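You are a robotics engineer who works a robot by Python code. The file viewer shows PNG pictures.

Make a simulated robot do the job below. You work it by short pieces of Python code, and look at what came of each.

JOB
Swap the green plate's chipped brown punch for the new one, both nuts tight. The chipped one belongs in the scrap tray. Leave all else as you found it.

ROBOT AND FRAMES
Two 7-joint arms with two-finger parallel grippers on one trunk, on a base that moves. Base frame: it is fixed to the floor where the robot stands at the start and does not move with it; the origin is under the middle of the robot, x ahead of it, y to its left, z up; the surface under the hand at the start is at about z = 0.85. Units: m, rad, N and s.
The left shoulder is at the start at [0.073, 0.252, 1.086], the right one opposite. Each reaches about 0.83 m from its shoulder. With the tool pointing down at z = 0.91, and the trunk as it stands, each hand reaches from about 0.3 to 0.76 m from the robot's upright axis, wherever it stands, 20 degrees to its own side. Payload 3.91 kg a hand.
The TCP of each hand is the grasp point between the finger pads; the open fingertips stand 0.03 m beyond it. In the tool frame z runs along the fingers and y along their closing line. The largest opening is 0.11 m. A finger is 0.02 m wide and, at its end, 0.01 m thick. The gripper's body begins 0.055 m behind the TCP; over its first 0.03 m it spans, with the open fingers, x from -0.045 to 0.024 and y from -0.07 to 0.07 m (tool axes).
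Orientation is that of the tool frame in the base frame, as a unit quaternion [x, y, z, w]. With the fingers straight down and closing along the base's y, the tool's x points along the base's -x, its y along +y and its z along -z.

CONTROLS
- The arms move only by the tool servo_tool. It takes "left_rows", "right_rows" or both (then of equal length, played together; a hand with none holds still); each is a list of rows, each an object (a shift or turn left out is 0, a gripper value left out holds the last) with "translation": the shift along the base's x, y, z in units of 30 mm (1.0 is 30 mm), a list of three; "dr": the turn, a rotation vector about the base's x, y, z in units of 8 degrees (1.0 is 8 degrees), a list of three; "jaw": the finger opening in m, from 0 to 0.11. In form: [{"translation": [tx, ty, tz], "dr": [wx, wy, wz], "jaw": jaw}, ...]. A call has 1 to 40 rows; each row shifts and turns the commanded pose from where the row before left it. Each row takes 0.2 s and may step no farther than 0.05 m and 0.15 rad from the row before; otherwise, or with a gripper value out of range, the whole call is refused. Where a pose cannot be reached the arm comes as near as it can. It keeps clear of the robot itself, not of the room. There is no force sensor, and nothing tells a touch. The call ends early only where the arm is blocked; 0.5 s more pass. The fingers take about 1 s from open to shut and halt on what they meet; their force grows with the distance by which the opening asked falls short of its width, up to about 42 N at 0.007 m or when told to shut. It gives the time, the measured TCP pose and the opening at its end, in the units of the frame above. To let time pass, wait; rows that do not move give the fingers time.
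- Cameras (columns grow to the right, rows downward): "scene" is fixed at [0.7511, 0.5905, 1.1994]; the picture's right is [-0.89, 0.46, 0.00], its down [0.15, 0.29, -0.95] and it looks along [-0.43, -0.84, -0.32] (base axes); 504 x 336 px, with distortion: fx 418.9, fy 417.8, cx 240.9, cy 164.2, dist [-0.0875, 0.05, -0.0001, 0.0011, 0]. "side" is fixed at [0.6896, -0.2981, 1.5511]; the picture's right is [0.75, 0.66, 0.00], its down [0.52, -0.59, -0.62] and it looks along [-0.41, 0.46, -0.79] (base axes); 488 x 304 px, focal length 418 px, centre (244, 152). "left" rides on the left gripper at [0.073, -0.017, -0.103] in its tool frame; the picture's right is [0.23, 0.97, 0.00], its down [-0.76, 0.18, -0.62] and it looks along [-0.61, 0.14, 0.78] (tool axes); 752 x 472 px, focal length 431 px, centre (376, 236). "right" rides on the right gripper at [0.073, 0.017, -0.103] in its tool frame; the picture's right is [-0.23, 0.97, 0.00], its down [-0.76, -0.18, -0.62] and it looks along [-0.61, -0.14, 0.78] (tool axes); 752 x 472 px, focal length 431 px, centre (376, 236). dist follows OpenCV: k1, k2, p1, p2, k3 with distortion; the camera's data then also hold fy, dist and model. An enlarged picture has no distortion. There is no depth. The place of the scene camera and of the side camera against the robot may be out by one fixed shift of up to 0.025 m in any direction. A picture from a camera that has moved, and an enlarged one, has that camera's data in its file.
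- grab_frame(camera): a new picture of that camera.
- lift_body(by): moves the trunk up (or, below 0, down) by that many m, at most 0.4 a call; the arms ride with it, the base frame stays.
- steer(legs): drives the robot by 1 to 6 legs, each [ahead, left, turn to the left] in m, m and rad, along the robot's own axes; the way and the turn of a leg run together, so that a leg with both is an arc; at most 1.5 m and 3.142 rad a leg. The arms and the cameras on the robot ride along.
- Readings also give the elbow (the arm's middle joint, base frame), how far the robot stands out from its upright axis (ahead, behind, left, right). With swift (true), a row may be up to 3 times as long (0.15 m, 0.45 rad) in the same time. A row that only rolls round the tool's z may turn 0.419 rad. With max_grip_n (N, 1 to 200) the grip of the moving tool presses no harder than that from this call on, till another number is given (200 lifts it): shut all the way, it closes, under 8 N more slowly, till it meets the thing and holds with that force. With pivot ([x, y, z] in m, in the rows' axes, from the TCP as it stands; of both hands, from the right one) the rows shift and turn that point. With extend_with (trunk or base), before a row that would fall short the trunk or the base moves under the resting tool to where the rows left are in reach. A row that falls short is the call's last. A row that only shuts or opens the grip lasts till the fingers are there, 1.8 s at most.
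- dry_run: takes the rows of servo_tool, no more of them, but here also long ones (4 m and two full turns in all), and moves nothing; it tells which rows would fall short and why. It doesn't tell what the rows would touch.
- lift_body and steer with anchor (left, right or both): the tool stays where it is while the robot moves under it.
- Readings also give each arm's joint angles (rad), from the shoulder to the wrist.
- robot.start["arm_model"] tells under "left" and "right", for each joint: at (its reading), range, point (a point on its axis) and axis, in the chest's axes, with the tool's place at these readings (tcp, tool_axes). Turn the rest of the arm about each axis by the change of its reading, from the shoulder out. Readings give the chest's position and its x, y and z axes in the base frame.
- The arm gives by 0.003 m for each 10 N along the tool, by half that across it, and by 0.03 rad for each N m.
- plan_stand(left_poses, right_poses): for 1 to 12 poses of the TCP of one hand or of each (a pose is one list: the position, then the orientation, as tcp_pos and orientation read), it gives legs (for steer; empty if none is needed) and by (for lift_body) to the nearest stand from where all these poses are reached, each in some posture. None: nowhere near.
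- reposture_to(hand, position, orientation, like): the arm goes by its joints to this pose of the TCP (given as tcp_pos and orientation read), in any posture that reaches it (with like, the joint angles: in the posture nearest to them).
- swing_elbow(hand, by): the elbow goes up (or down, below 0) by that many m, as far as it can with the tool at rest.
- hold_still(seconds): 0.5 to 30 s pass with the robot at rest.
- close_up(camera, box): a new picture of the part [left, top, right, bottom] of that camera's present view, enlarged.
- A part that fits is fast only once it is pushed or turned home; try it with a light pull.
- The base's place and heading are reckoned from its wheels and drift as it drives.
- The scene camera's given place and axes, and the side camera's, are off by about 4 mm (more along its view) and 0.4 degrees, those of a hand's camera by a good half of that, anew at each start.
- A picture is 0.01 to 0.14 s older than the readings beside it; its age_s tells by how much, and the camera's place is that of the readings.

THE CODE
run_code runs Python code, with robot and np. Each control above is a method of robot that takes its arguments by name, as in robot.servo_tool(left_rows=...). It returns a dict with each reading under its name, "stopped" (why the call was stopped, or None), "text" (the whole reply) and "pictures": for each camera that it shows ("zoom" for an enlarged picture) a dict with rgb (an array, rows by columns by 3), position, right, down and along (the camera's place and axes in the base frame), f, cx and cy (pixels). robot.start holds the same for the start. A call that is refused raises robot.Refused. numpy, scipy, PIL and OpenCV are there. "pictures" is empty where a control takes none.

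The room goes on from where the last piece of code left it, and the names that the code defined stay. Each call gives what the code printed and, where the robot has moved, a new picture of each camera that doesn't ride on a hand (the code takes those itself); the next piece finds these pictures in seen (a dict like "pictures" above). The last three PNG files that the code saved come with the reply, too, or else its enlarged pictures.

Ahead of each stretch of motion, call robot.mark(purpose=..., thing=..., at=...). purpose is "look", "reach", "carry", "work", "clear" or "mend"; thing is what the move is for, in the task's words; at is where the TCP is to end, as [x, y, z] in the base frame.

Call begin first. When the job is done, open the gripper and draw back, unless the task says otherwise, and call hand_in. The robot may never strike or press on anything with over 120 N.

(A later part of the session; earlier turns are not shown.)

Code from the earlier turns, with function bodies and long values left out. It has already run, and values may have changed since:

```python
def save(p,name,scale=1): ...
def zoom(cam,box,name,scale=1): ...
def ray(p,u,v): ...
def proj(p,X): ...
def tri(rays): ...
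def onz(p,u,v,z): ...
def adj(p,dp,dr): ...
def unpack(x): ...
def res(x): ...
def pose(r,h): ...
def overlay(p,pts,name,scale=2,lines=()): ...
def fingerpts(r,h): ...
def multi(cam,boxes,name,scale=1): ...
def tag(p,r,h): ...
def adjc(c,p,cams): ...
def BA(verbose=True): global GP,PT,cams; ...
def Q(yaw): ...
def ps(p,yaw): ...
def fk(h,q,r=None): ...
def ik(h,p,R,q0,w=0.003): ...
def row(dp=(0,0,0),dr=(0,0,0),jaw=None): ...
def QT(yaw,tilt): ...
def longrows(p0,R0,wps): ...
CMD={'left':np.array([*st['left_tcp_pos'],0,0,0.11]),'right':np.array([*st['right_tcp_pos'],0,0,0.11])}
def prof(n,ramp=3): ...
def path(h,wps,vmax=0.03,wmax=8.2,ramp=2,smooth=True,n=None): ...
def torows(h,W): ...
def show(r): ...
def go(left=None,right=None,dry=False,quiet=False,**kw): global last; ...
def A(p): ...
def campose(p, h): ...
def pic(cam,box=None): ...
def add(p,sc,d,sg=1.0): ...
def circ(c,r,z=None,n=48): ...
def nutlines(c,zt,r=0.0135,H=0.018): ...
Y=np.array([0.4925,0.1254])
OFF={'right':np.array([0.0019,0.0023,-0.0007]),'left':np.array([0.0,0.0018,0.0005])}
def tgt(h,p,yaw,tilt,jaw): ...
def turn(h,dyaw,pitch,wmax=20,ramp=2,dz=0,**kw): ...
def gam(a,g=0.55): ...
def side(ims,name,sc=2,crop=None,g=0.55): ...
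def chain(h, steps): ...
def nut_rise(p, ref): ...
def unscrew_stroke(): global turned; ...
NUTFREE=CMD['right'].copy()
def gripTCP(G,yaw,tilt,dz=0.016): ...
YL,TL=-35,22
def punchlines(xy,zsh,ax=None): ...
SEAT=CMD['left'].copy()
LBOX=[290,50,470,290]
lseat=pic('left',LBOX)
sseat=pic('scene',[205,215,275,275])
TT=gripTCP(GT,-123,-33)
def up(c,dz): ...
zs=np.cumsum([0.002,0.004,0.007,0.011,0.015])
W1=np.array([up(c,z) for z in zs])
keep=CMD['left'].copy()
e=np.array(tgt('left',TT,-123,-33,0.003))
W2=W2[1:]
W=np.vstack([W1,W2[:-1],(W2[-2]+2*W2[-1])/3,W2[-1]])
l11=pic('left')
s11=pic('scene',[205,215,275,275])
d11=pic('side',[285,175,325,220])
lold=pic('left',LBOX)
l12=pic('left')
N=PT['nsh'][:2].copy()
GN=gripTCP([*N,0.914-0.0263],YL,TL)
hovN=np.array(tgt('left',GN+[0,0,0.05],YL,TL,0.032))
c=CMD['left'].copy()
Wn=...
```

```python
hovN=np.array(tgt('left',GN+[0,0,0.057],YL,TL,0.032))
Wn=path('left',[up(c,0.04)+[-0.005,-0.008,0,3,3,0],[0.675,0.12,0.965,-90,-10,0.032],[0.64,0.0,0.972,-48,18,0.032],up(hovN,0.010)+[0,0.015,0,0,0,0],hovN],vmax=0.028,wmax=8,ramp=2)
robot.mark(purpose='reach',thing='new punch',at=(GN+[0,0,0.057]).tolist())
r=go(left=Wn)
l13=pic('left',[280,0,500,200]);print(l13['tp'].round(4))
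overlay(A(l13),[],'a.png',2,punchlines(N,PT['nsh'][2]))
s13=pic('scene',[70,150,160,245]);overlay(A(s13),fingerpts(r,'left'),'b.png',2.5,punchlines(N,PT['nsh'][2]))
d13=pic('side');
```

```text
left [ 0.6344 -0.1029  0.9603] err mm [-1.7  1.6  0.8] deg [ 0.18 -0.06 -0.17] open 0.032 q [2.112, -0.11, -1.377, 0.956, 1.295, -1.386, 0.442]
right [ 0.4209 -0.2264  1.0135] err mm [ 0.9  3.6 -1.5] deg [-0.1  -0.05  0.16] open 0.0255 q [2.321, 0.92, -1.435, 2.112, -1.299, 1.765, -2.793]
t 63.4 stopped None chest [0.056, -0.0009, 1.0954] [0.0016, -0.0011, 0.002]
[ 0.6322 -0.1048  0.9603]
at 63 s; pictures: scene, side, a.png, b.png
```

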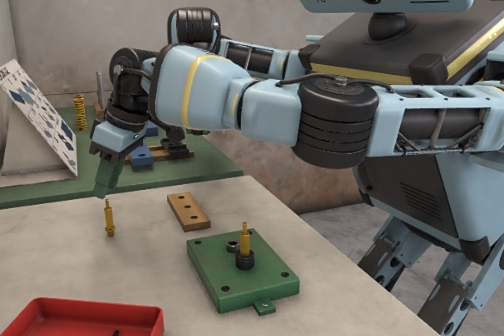

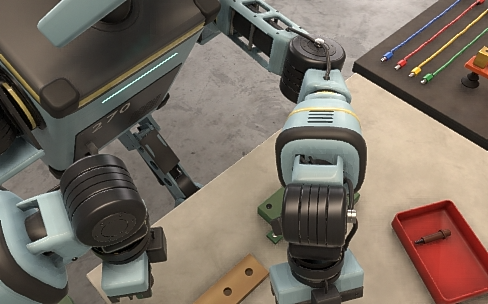

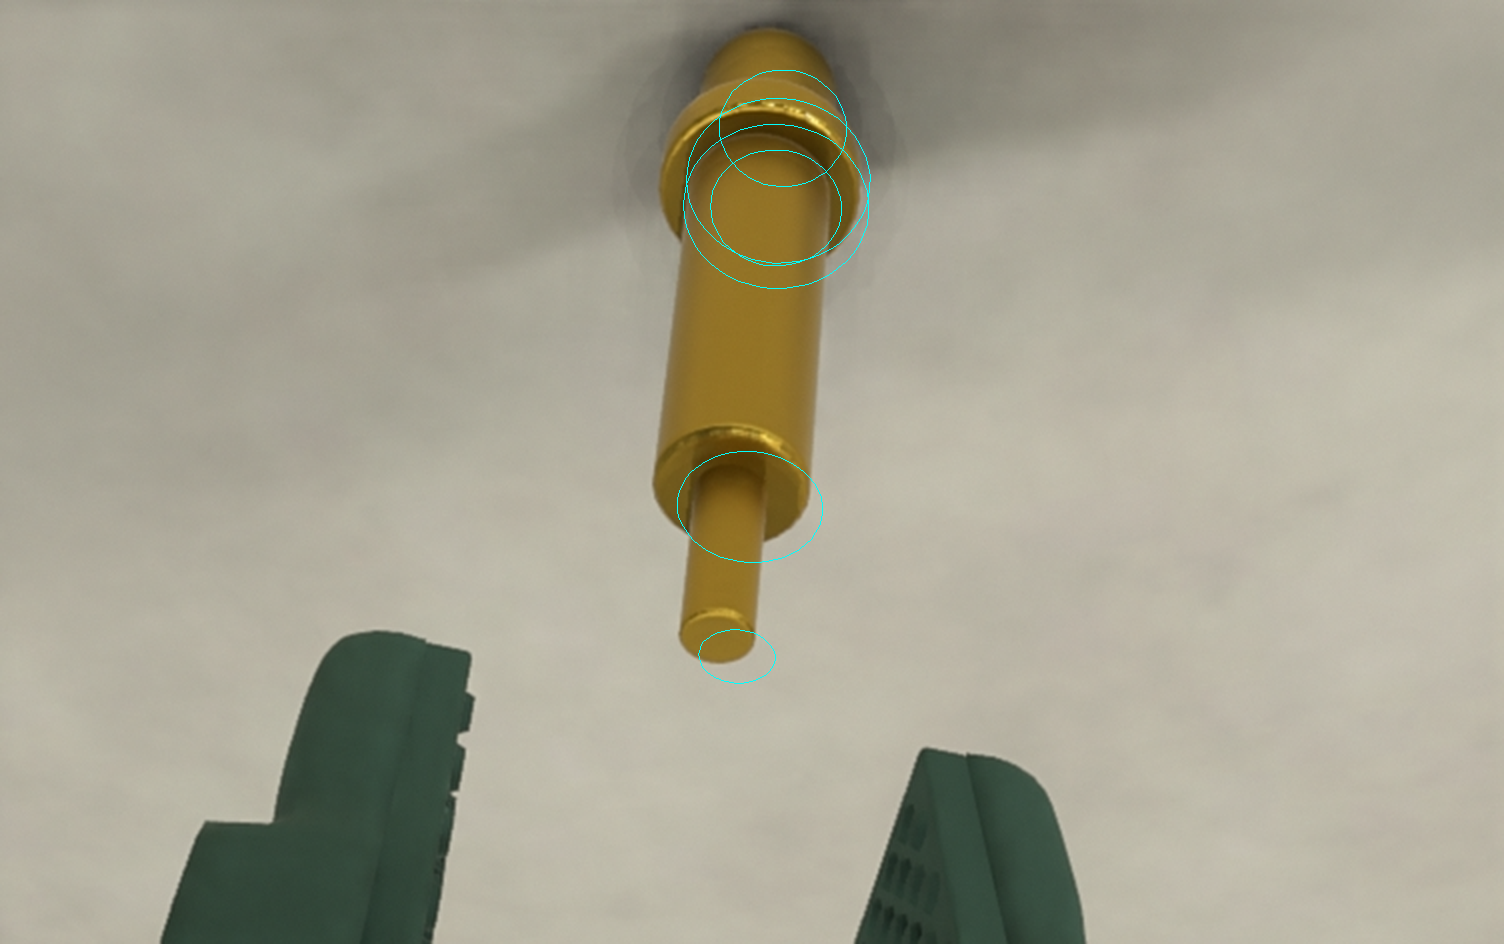

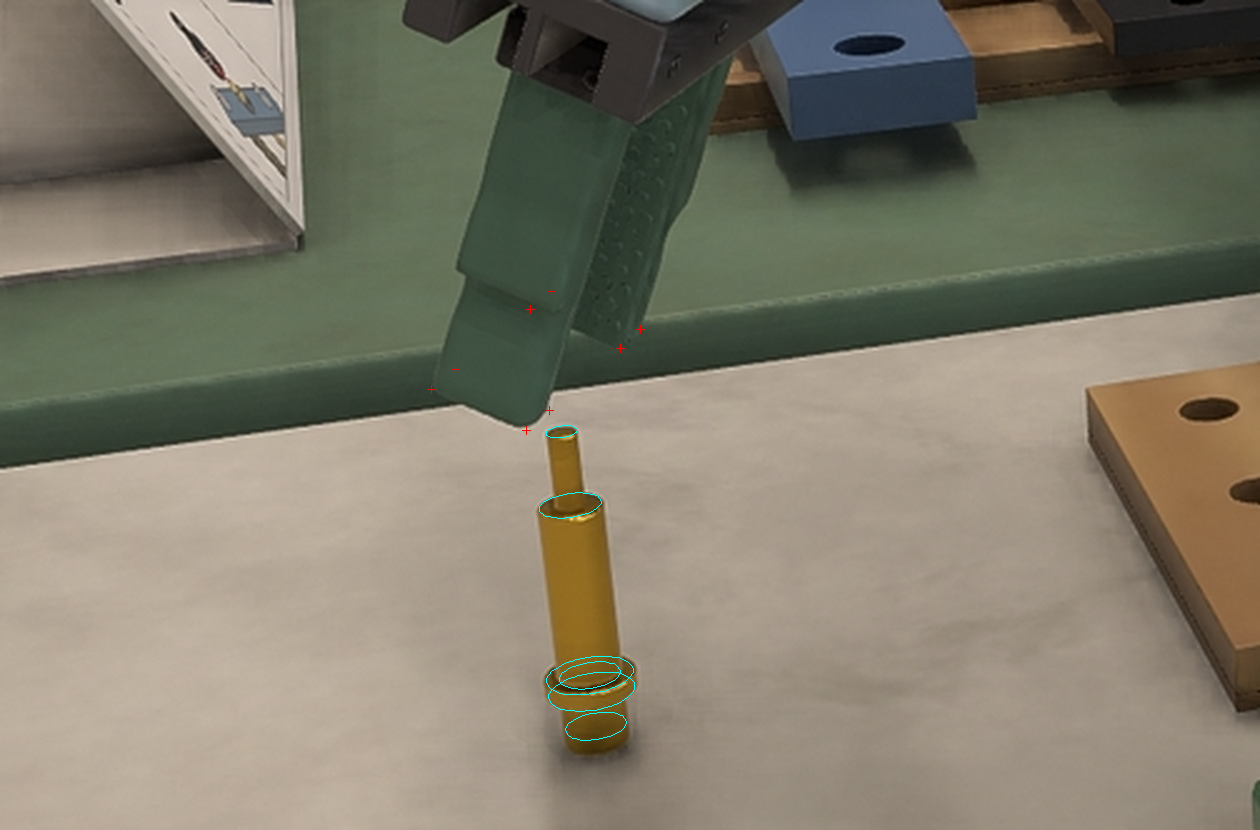

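```python
c=CMD['left'].copy();c[:3]+=[0.0028,-0.0003,-0.0575];c[5]=0.026
robot.mark(purpose='reach',thing='new punch',at=GN.tolist())
r=go(left=path('left',[c],vmax=0.016))
l14=pic('left',LBOX);print(l14['tp'].round(4))
side([lold,l14],'a.png',2.3,(215,50,530,470),0.7)
s14=pic('scene',[70,150,160,245]);save(s14,'b.png',2)
```

```text
left [ 0.6403 -0.1049  0.9038] err mm [ 1.4 -0.1  1.8] deg [-0.07  0.16  0.24] open 0.0261 q [2.019, -0.108, -1.431, 0.944, 1.255, -1.292, 0.449]
right [ 0.4209 -0.2265  1.0134] err mm [ 0.9  3.5 -1.6] deg [-0.05  0.1   0.16] open 0.0255 q [2.316, 0.92, -1.438, 2.112, -1.302, 1.761, -2.793]
t 65.0 stopped None chest [0.0559, -0.0, 1.097] [0.0016, -0.0011, 0.002]
[ 0.6376 -0.1031  0.9017]
at 65 s; pictures: scene, side, a.png, b.png
```

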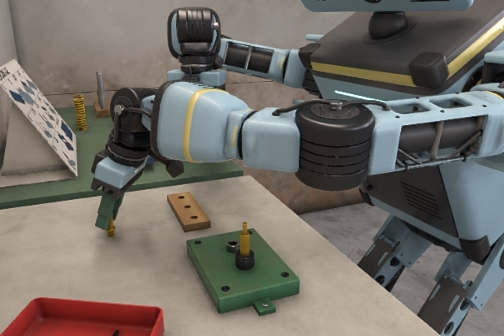

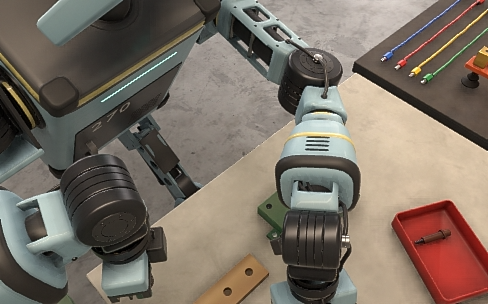

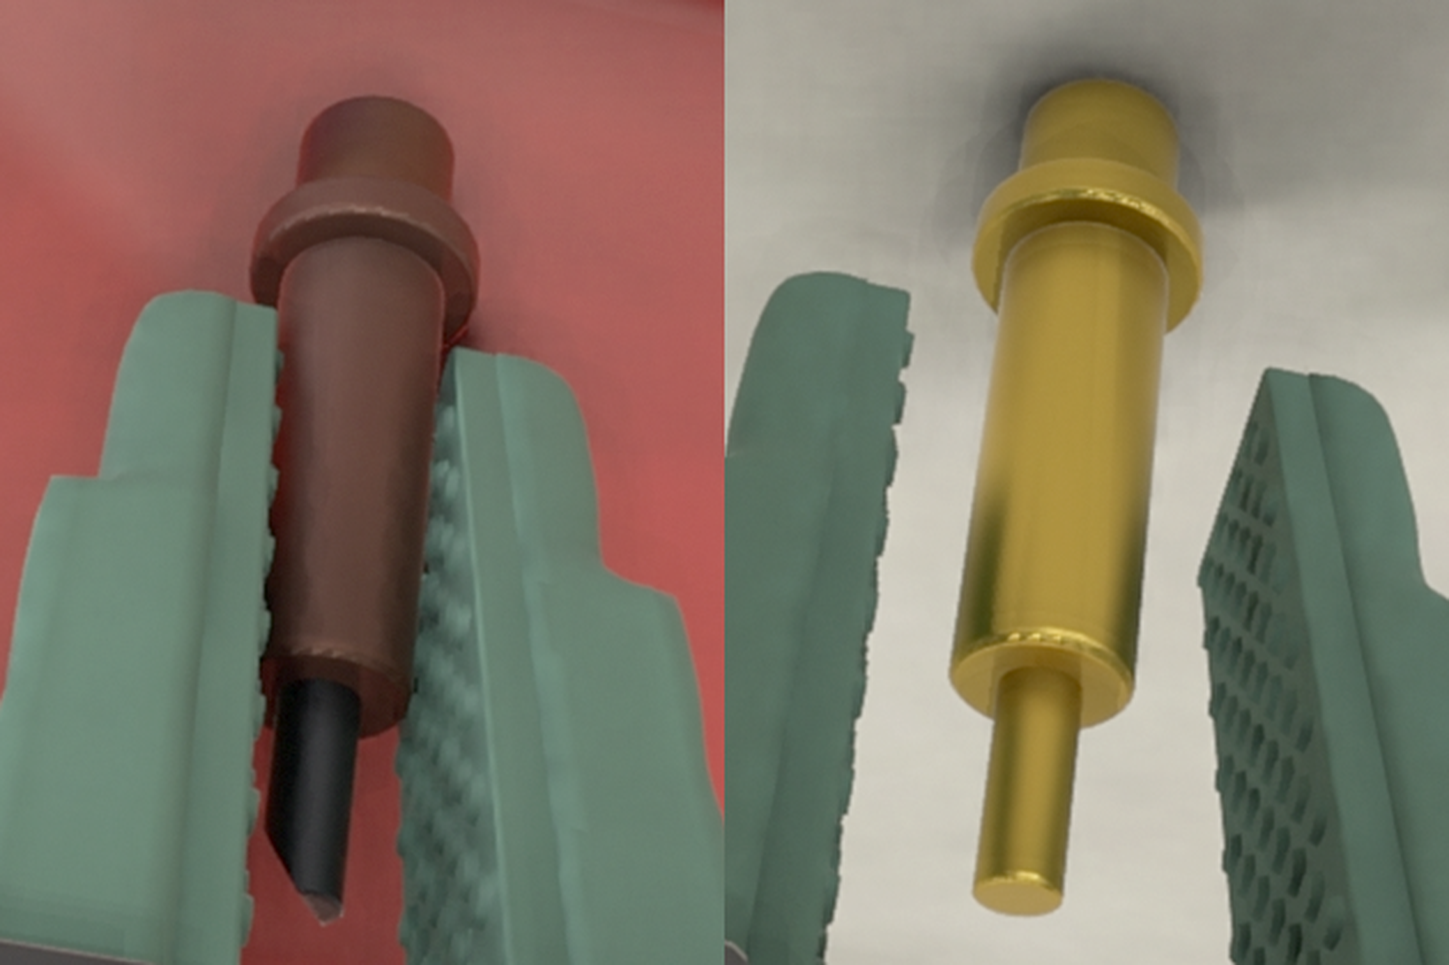

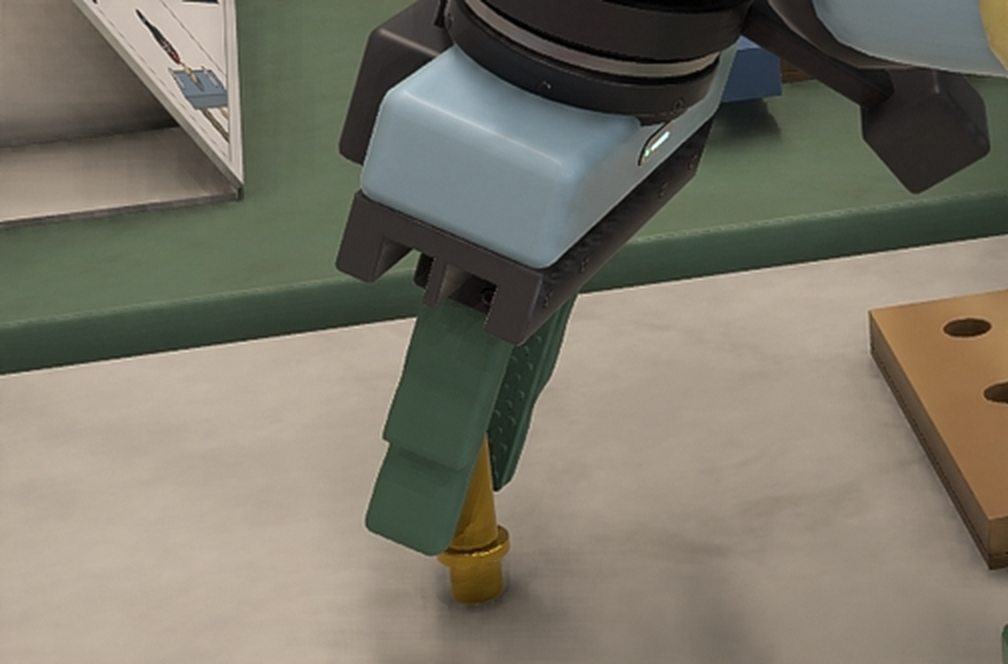

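```python
c=CMD['left'].copy();c[5]=0.003
r=go(left=[c])
l15=pic('left',LBOX);print(l15['tp'].round(4))
side([lold,l15],'a.png',2.3,(215,50,530,470),0.7)
s15=pic('scene',[85,195,135,245]);save(s15,'b.png',2)
```

```text
left [ 0.6403 -0.1048  0.9038] err mm [ 1.4 -0.   1.8] deg [-0.07  0.16  0.24] open 0.0118 q [2.019, -0.108, -1.431, 0.942, 1.253, -1.292, 0.449]
right [ 0.4209 -0.2265  1.0134] err mm [ 0.9  3.5 -1.6] deg [-0.1  -0.05  0.16] open 0.0255 q [2.316, 0.92, -1.438, 2.112, -1.302, 1.761, -2.793]
t 65.5 stopped None chest [0.0559, 0.0001, 1.097] [0.0016, -0.0011, 0.002]
[ 0.6377 -0.103   0.9017]
at 66 s; pictures: scene, side, a.png, b.png
```

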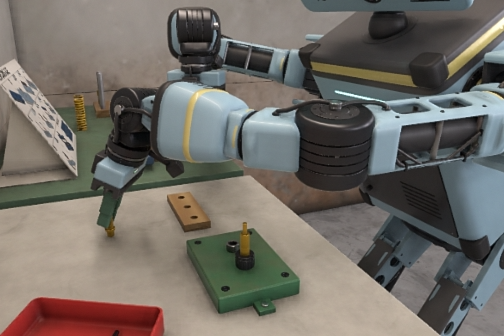

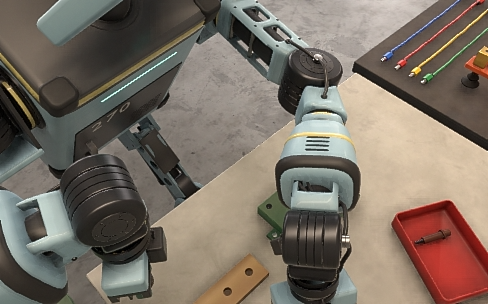

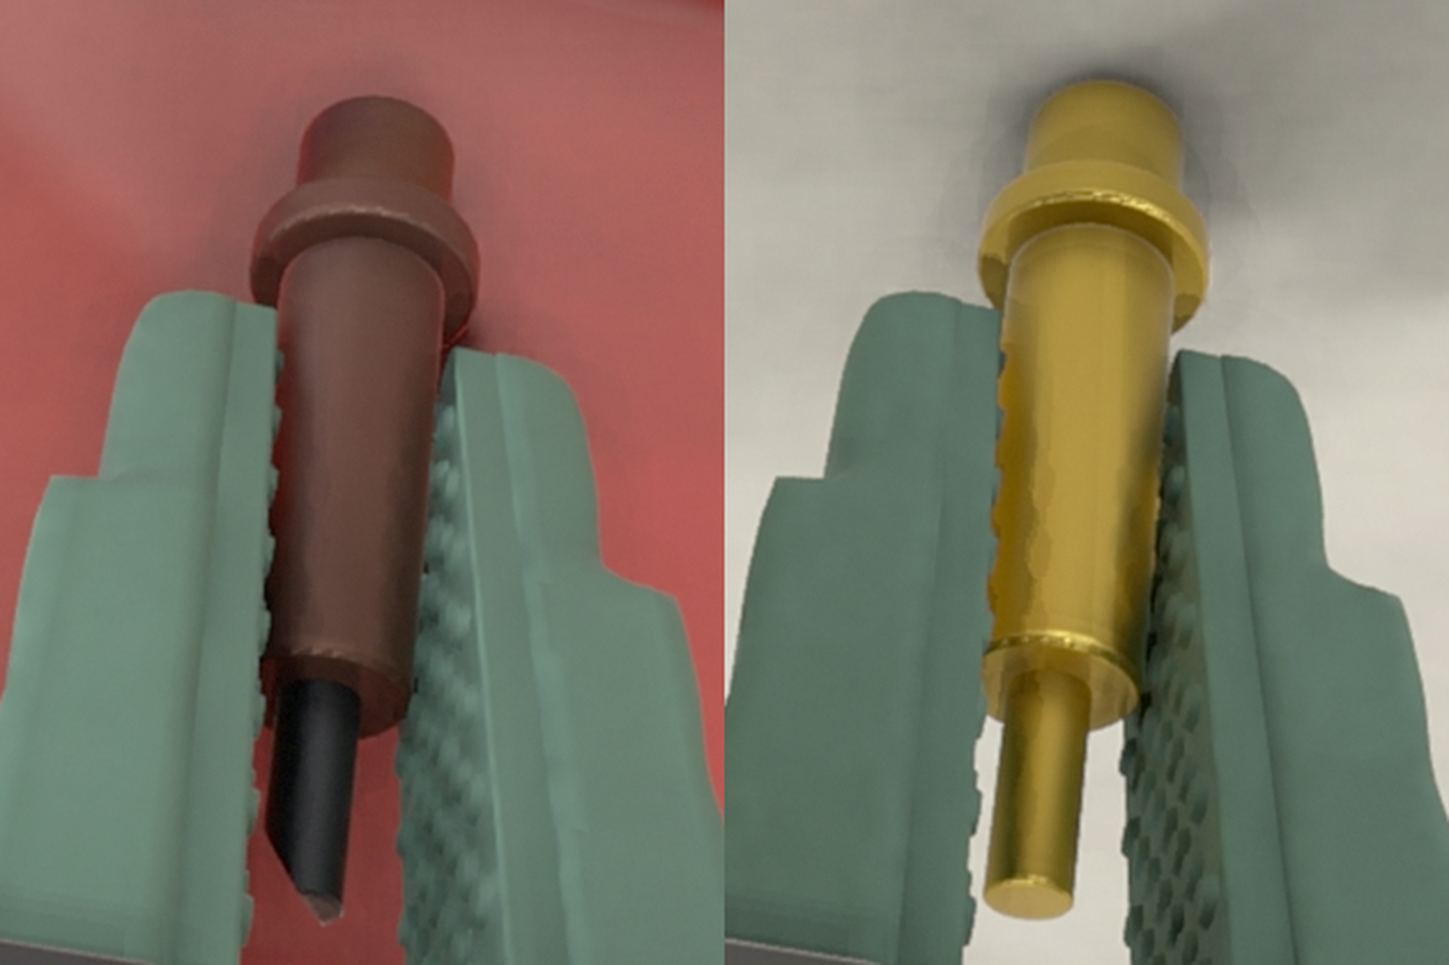

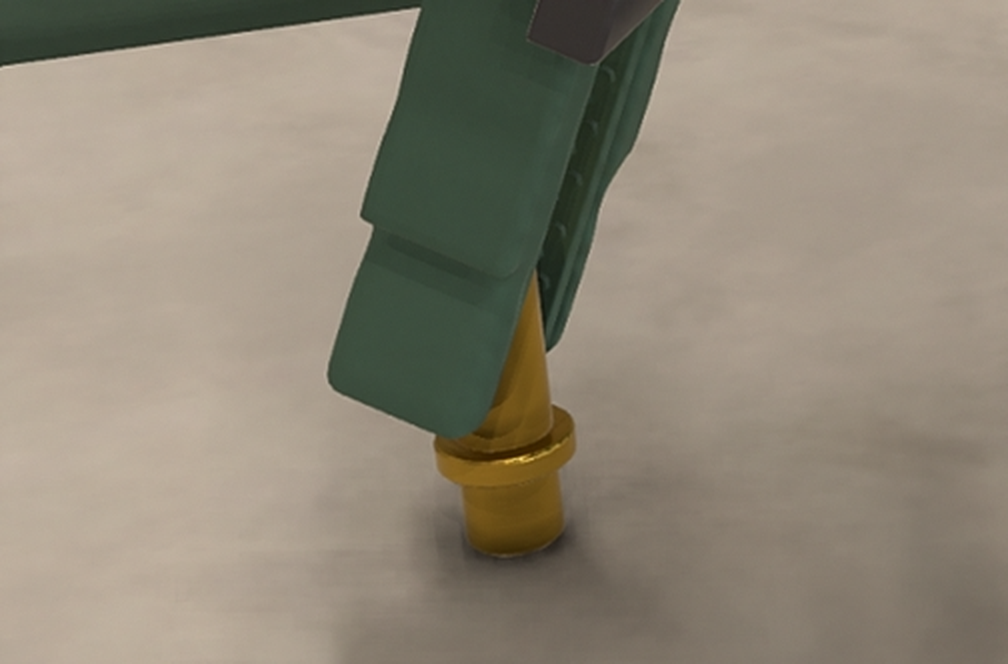

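```python
c=CMD['left'].copy()
e=SEAT.copy();e[:3]+=[0.0013,-0.0009,0.016]
W=path('left',[up(c,0.025),up(c,0.06)+[-0.02,0.024,0,0,0,0],up(e,0.024)+[0.012,-0.014,0,0,0,0],up(e,0.012),e],vmax=0.022,ramp=3)
W=np.vstack([W[:-1],(W[-2]+2*W[-1])/3,W[-1]])
robot.mark(purpose='carry',thing='new punch (to its socket)',at=(e[:3]+OFF['left']).tolist())
r=go(left=W)
l16=pic('left',[330,40,430,150]);print(l16['tp'].round(4));save(l16,'a.png',1.6)
s16=pic('scene',[205,215,275,275]);d16=pic('side',[285,175,325,220])
side([s11,s16],'b.png',4,(120,40,300,240),0.7);side([d11,d16],'c.png',4,(130,90,310,280),0.7)
```

```text
left [0.4827 0.0777 0.9453] err mm [-1.   0.5  0.5] deg [-0.07  0.16  0.24] open 0.0118 q [2.032, 0.606, -1.374, 2.075, 1.307, -1.48, 0.845]
right [ 0.421  -0.2265  1.0135] err mm [ 1.   3.5 -1.5] deg [-0.1  -0.05  0.16] open 0.0255 q [2.32, 0.92, -1.436, 2.112, -1.3, 1.763, -2.793]
t 69.4 stopped None chest [0.0559, 0.0005, 1.0972] [0.0016, -0.0011, 0.002]
[0.4817 0.078  0.9444]
at 69 s; pictures: scene, side, a.png, b.png, c.png
```

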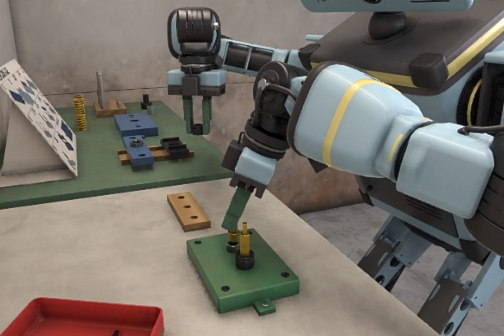

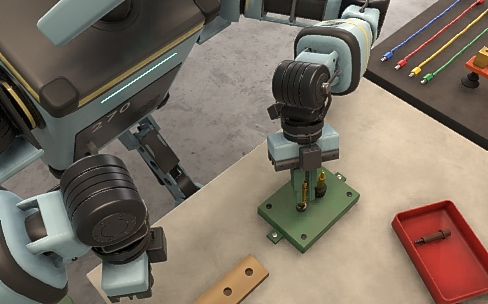

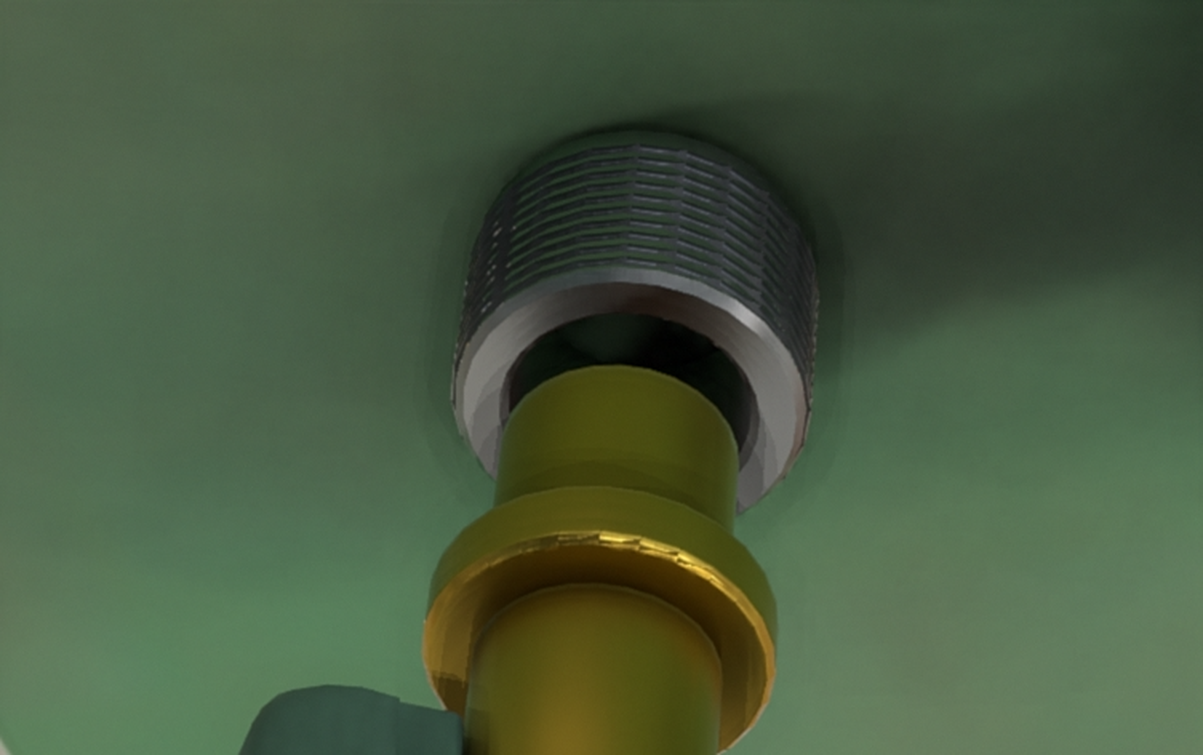

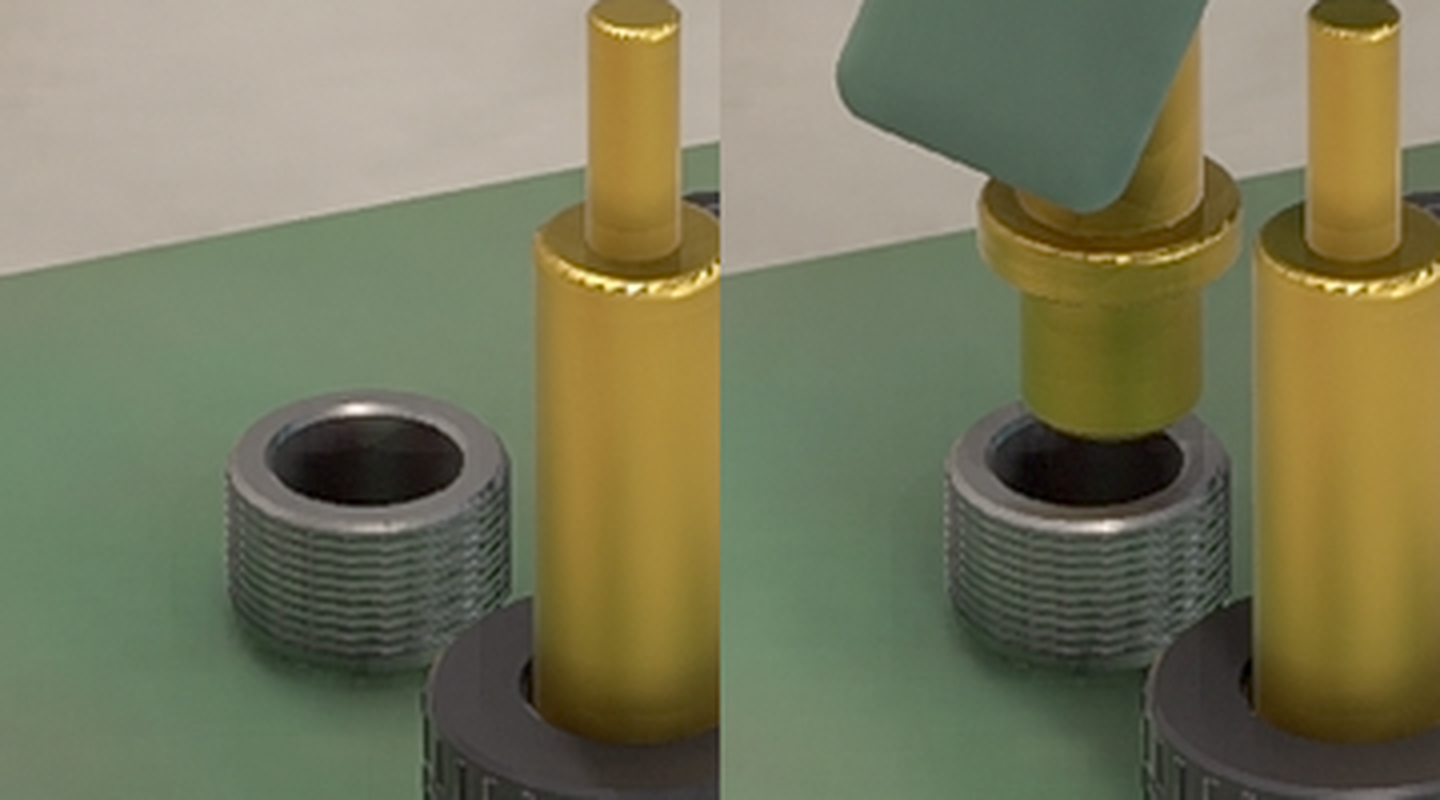

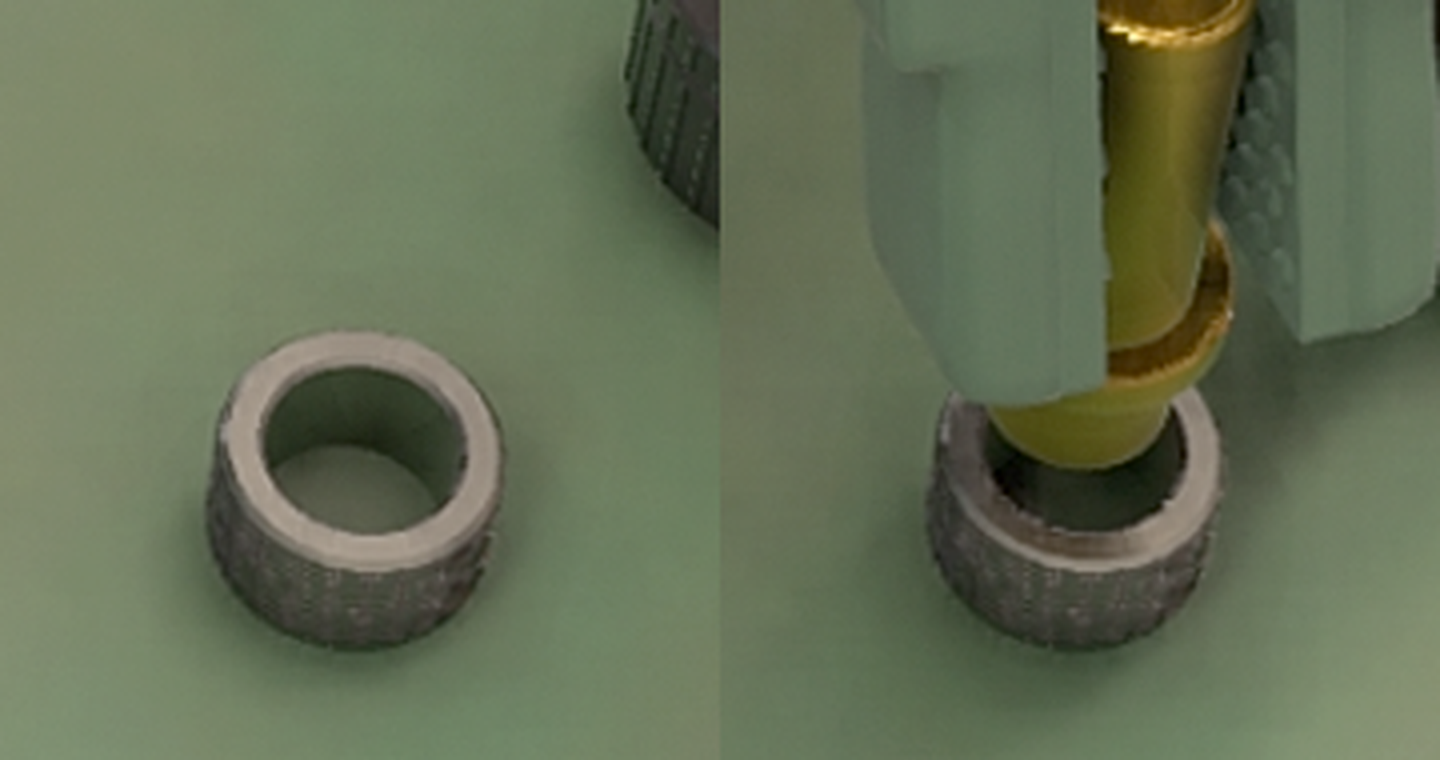

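```python
c=CMD['left'].copy();c[:3]+=[0.0013,-0.0006,-0.003]
r=go(left=path('left',[c],n=2))
l17=pic('left',[330,40,430,150]);print(l17['tp'].round(4));save(l17,'a.png',1.6)
s17=pic('scene',[205,215,275,275]);d17=pic('side',[285,175,325,220])
side([s11,s17],'b.png',4,(120,40,300,240),0.7);side([d11,d17],'c.png',4,(130,90,310,280),0.7)
```

```text
left [0.485  0.0761 0.9425] err mm [ 0.  -0.5  0.7] deg [-0.07  0.16  0.24] open 0.0118 q [2.026, 0.602, -1.377, 2.066, 1.3, -1.475, 0.841]
right [ 0.4209 -0.2264  1.0134] err mm [ 0.9  3.6 -1.6] deg [-0.1  -0.05  0.16] open 0.0255 q [2.32, 0.92, -1.436, 2.112, -1.3, 1.763, -2.793]
t 70.2 stopped None chest [0.0559, 0.0005, 1.0972] [0.0016, -0.0011, 0.002]
[0.484  0.0777 0.942 ]
at 70 s; pictures: scene, side, a.png, b.png, c.png
```

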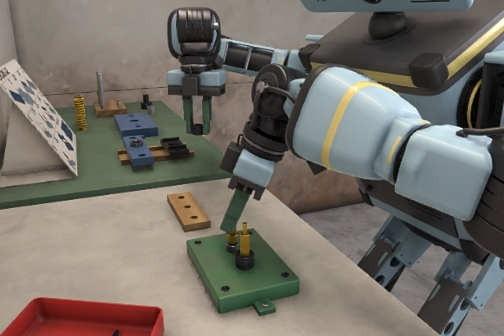

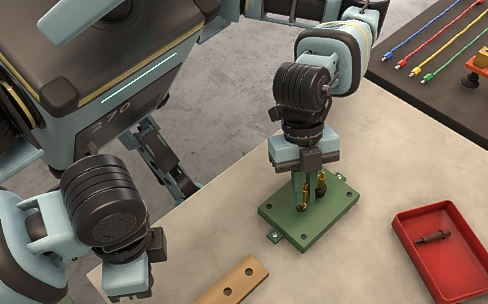

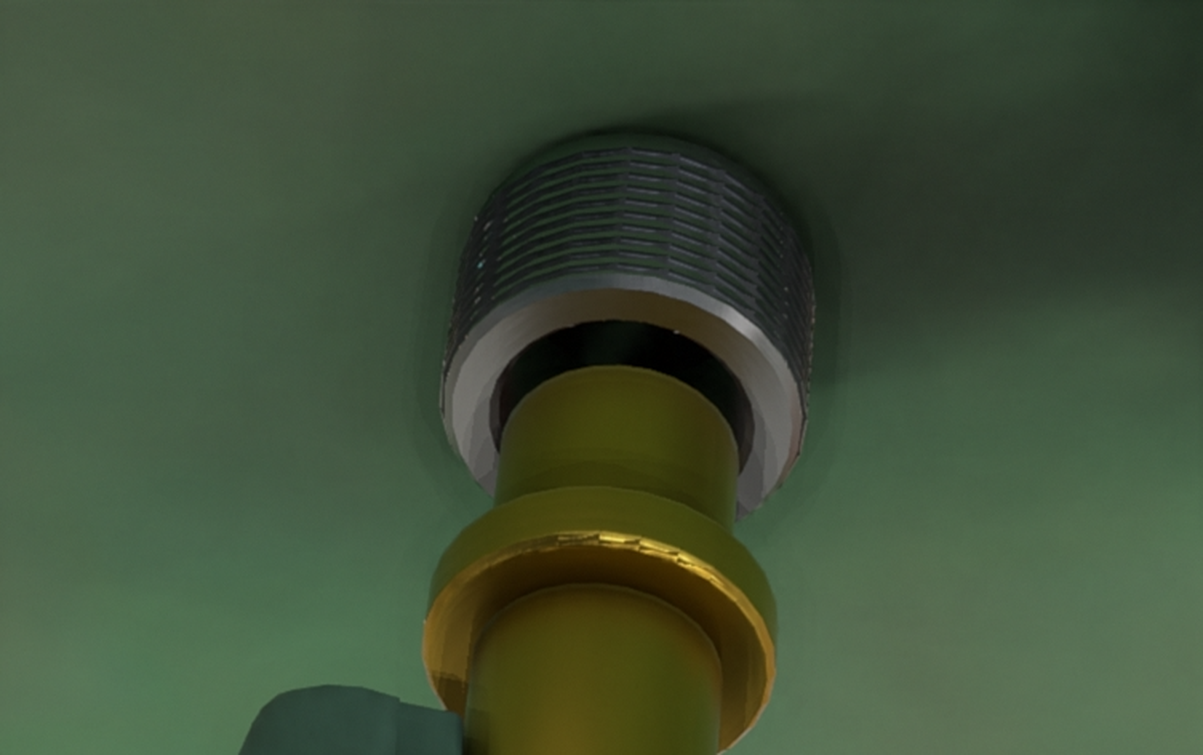

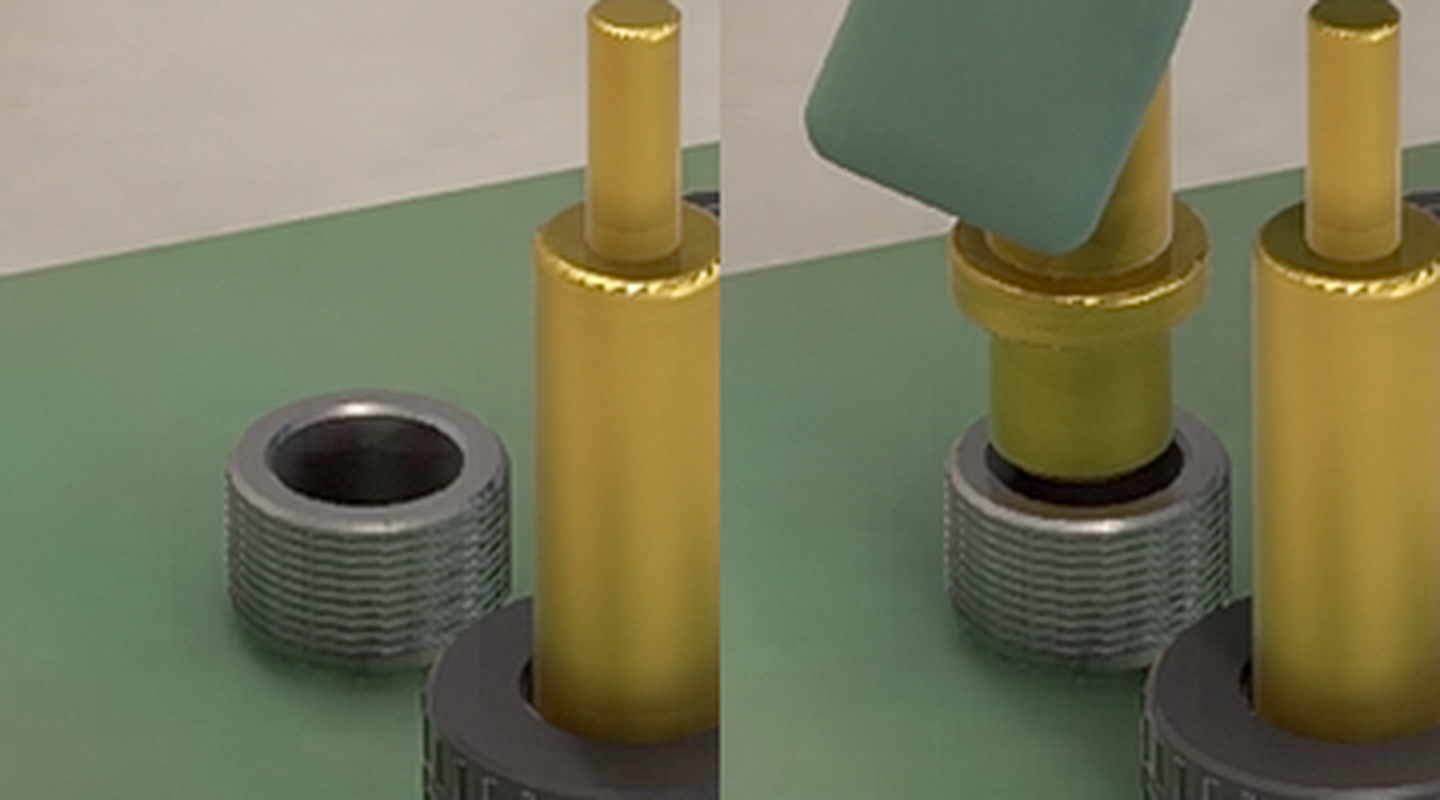

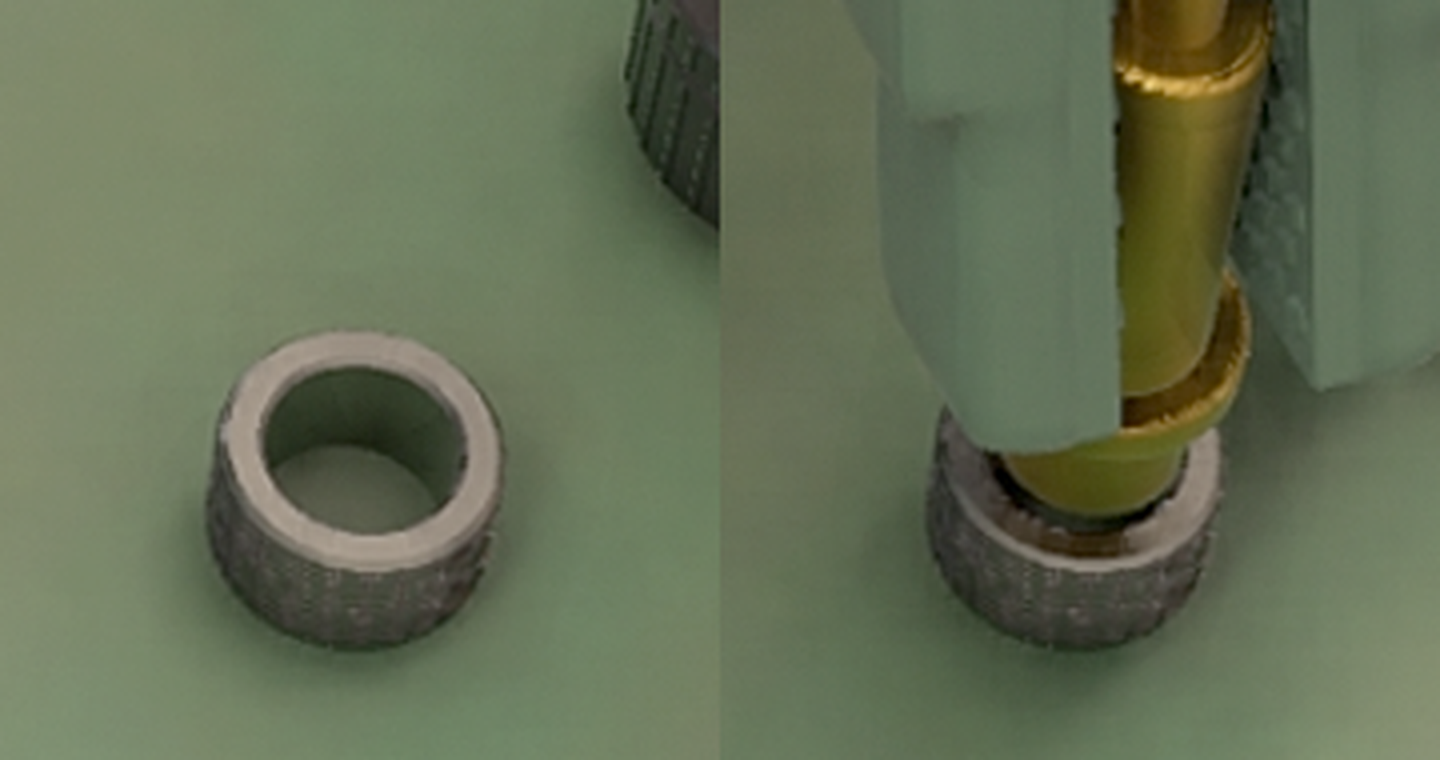

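```python
c0=CMD['left'].copy()
c1=c0.copy();c1[:3]+=[-0.0003,0.0001,-0.001]
W=[c1]+[up(c1,-z) for z in (0.002,0.005,0.008,0.011,0.013,0.014)]
robot.mark(purpose='work',thing='new punch (seat it in the socket)',at=[0.4848,0.0768,0.929])
r=go(left=W)
l18=pic('left',LBOX);print(l18['tp'].round(4))
s18=pic('scene',[205,215,275,275])
side([lseat,l18],'a.png',2.3,(215,50,530,470),0.7);side([sseat,s18],'b.png',4,(120,40,300,240),0.7)
```

```text
left [0.4845 0.0768 0.9294] err mm [-0.2  0.1  2.6] deg [-0.16  0.18  0.11] open 0.0118 q [2.002, 0.606, -1.391, 2.073, 1.269, -1.461, 0.845]
right [ 0.4209 -0.2264  1.0135] err mm [ 0.9  3.6 -1.5] deg [-0.1  -0.05  0.16] open 0.0255 q [2.32, 0.92, -1.436, 2.112, -1.3, 1.763, -2.793]
t 71.7 stopped None chest [0.0558, 0.0005, 1.0972] [0.0016, -0.0011, 0.002]
[0.4831 0.0777 0.9288]
at 72 s; pictures: scene, side, a.png, b.png
```

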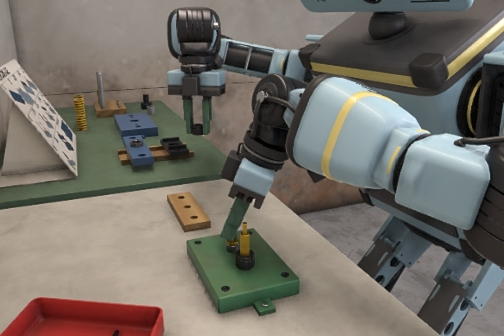

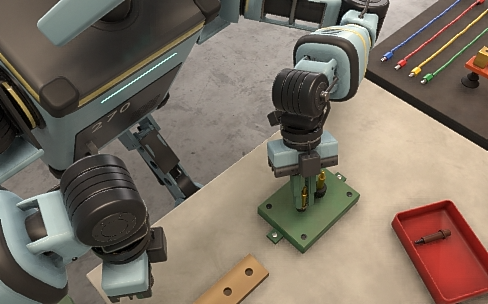

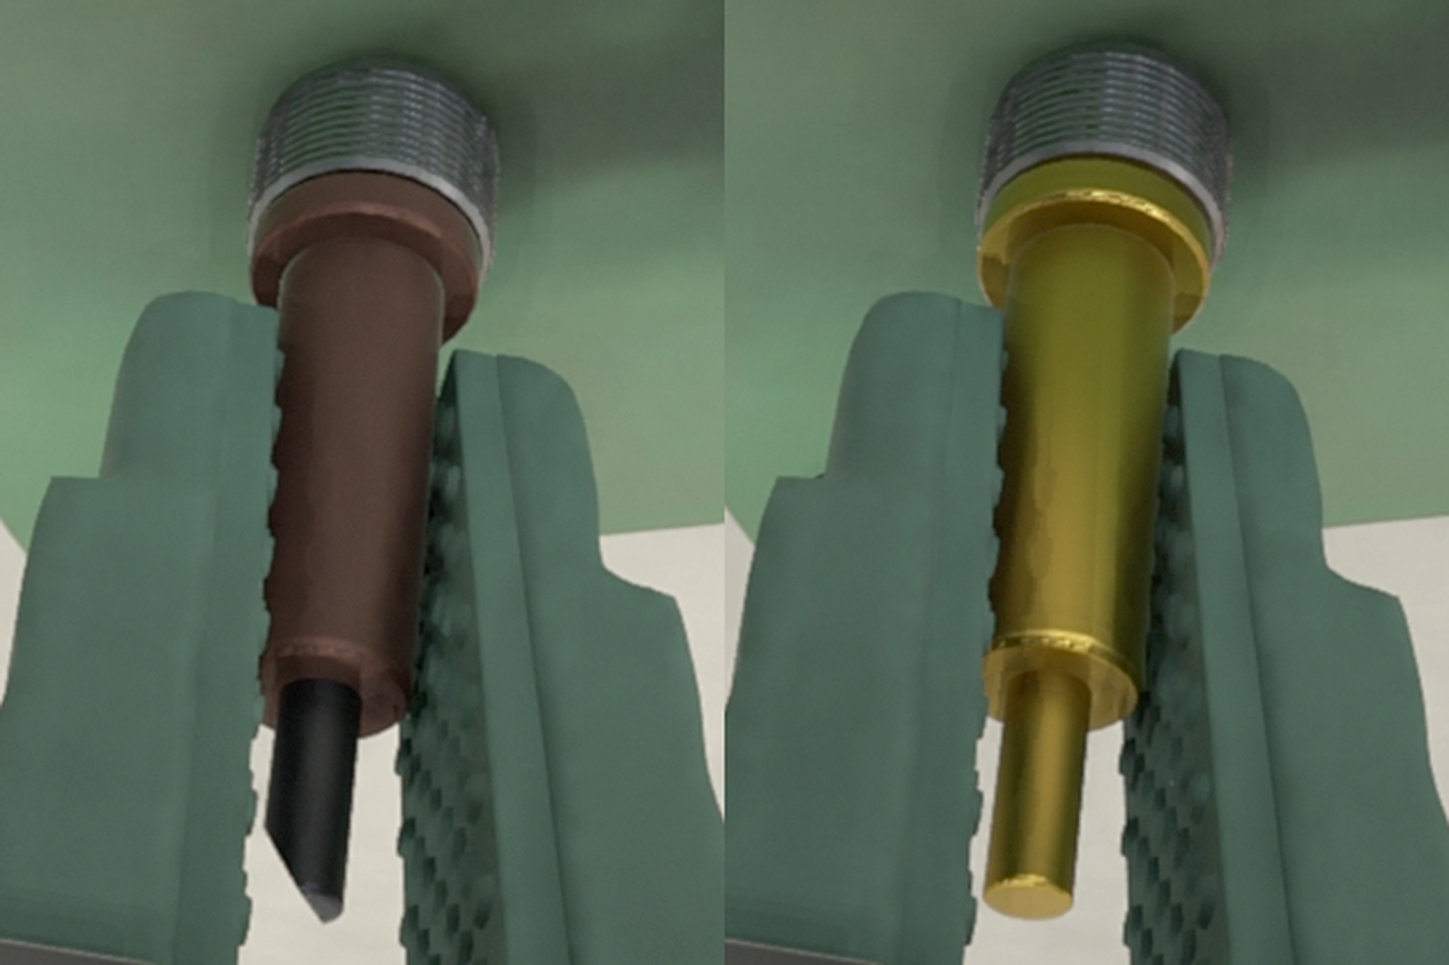

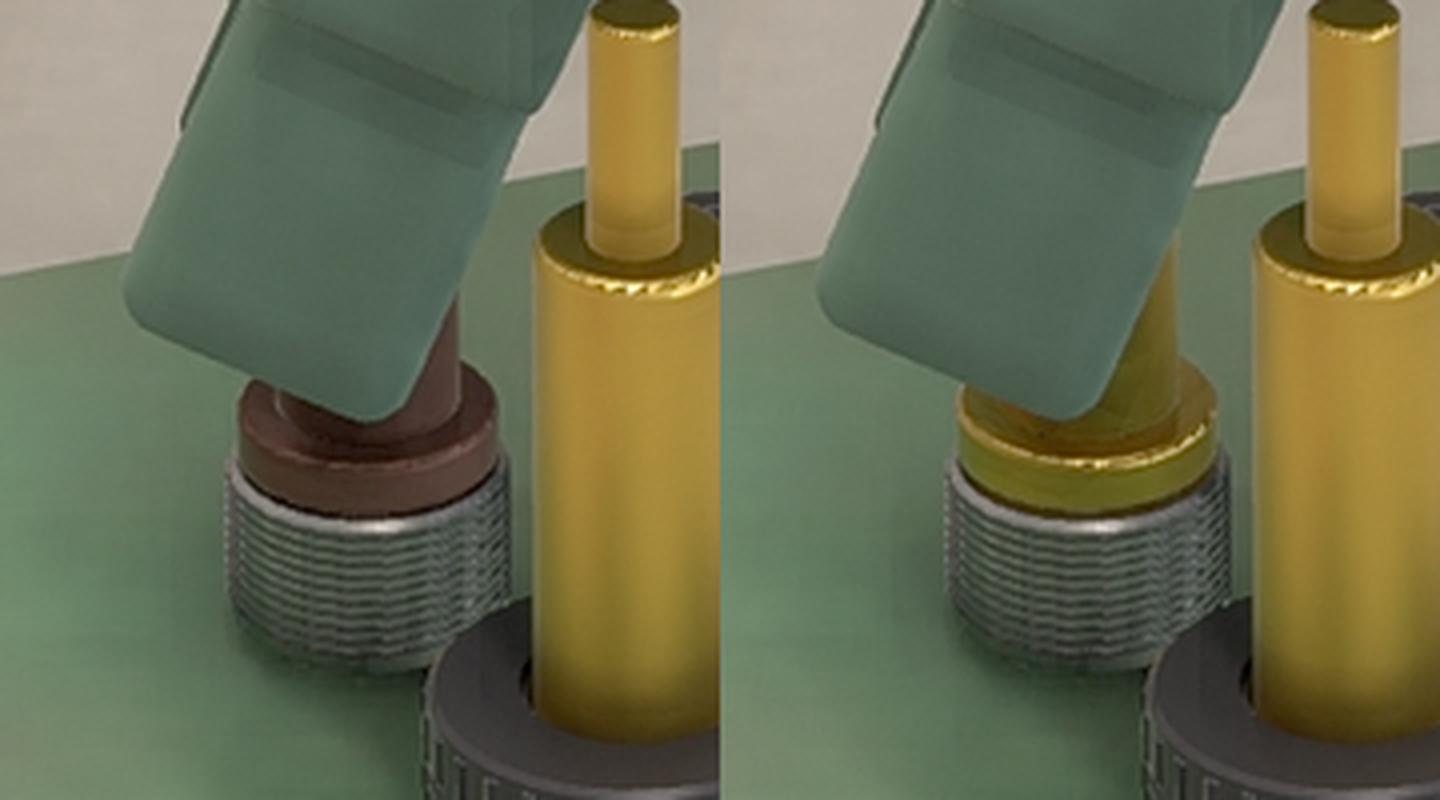

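```python
c=CMD['left'].copy()
# left: let go, rise, go back to its waiting place; right: comes back above the new punch
WLs=np.array([0.41,0.29,1.02,-35,22,0.028])
co=c.copy();co[5]=0.026;co[2]+=0.0015
keep=CMD['left'].copy();CMD['left']=co.copy()
Wl=path('left',[up(co,0.045),up(co,0.07)+[-0.008,0.02,0,0,0,0],np.r_[WLs[:5],0.026]],vmax=0.026,ramp=3);CMD['left']=keep
hv=NUTFREE.copy();hv[:2]+=[-0.0004,0.0003];hv[2]=0.9835
Wr0=path('right',[up(hv,0.014)+[-0.006,-0.028,0,0,0,0],up(hv,0.005),hv],vmax=0.026,ramp=3)
k=5
Wr=np.vstack([[CMD['right']]*k,Wr0]);print(len(Wl),len(Wr))
print(Wl[:8].round(3));print(Wr[-5:].round(4))
print([round(float(np.linalg.norm(Wl[min(i,len(Wl)-1),:2]-Wr[i,:2])),2) for i in range(len(Wr))])
p0=CMD['right'][:3]
print(robot.dry_run(right_rows=longrows(p0,Q(50),[(p0,Q(50)),([*Y,0.99],Q(0)),([*Y,0.908],Q(0)),([*Y,0.908],Q(-100)),([*Y,0.908],Q(-200))]),left_rows=longrows(c[:3],QT(YL,TL),[(WLs[:3],QT(YL,TL))]*5))['text'])
```

```text
14 21
[[  0.485   0.077   0.936 -35.     22.      0.026]
 [  0.485   0.077   0.949 -35.     22.      0.026]
 [  0.484   0.08    0.967 -35.     22.      0.026]
 [  0.479   0.091   0.986 -35.     22.      0.026]
 [  0.472   0.109   0.997 -35.     22.      0.026]
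 [  0.464   0.132   1.002 -35.     22.      0.026]
 [  0.456   0.157   1.005 -35.     22.      0.026]
 [  0.448   0.181   1.008 -35.     22.      0.026]]
[[ 0.4746  0.0207  0.9991 50.      0.      0.018 ]
 [ 0.4795  0.0429  0.9967 50.      0.      0.018 ]
 [ 0.4832  0.0603  0.9929 50.      0.      0.018 ]
 [ 0.4854  0.0706  0.9884 50.      0.      0.018 ]
 [ 0.4862  0.0742  0.9835 50.      0.      0.018 ]]
[0.31, 0.31, 0.32, 0.33, 0.34, 0.36, 0.37, 0.37, 0.38, 0.38, 0.38, 0.37, 0.36, 0.34, 0.32, 0.3, 0.28, 0.26, 0.24, 0.23, 0.23]
every row is in reach
at 72 s; pictures: scene, side
```

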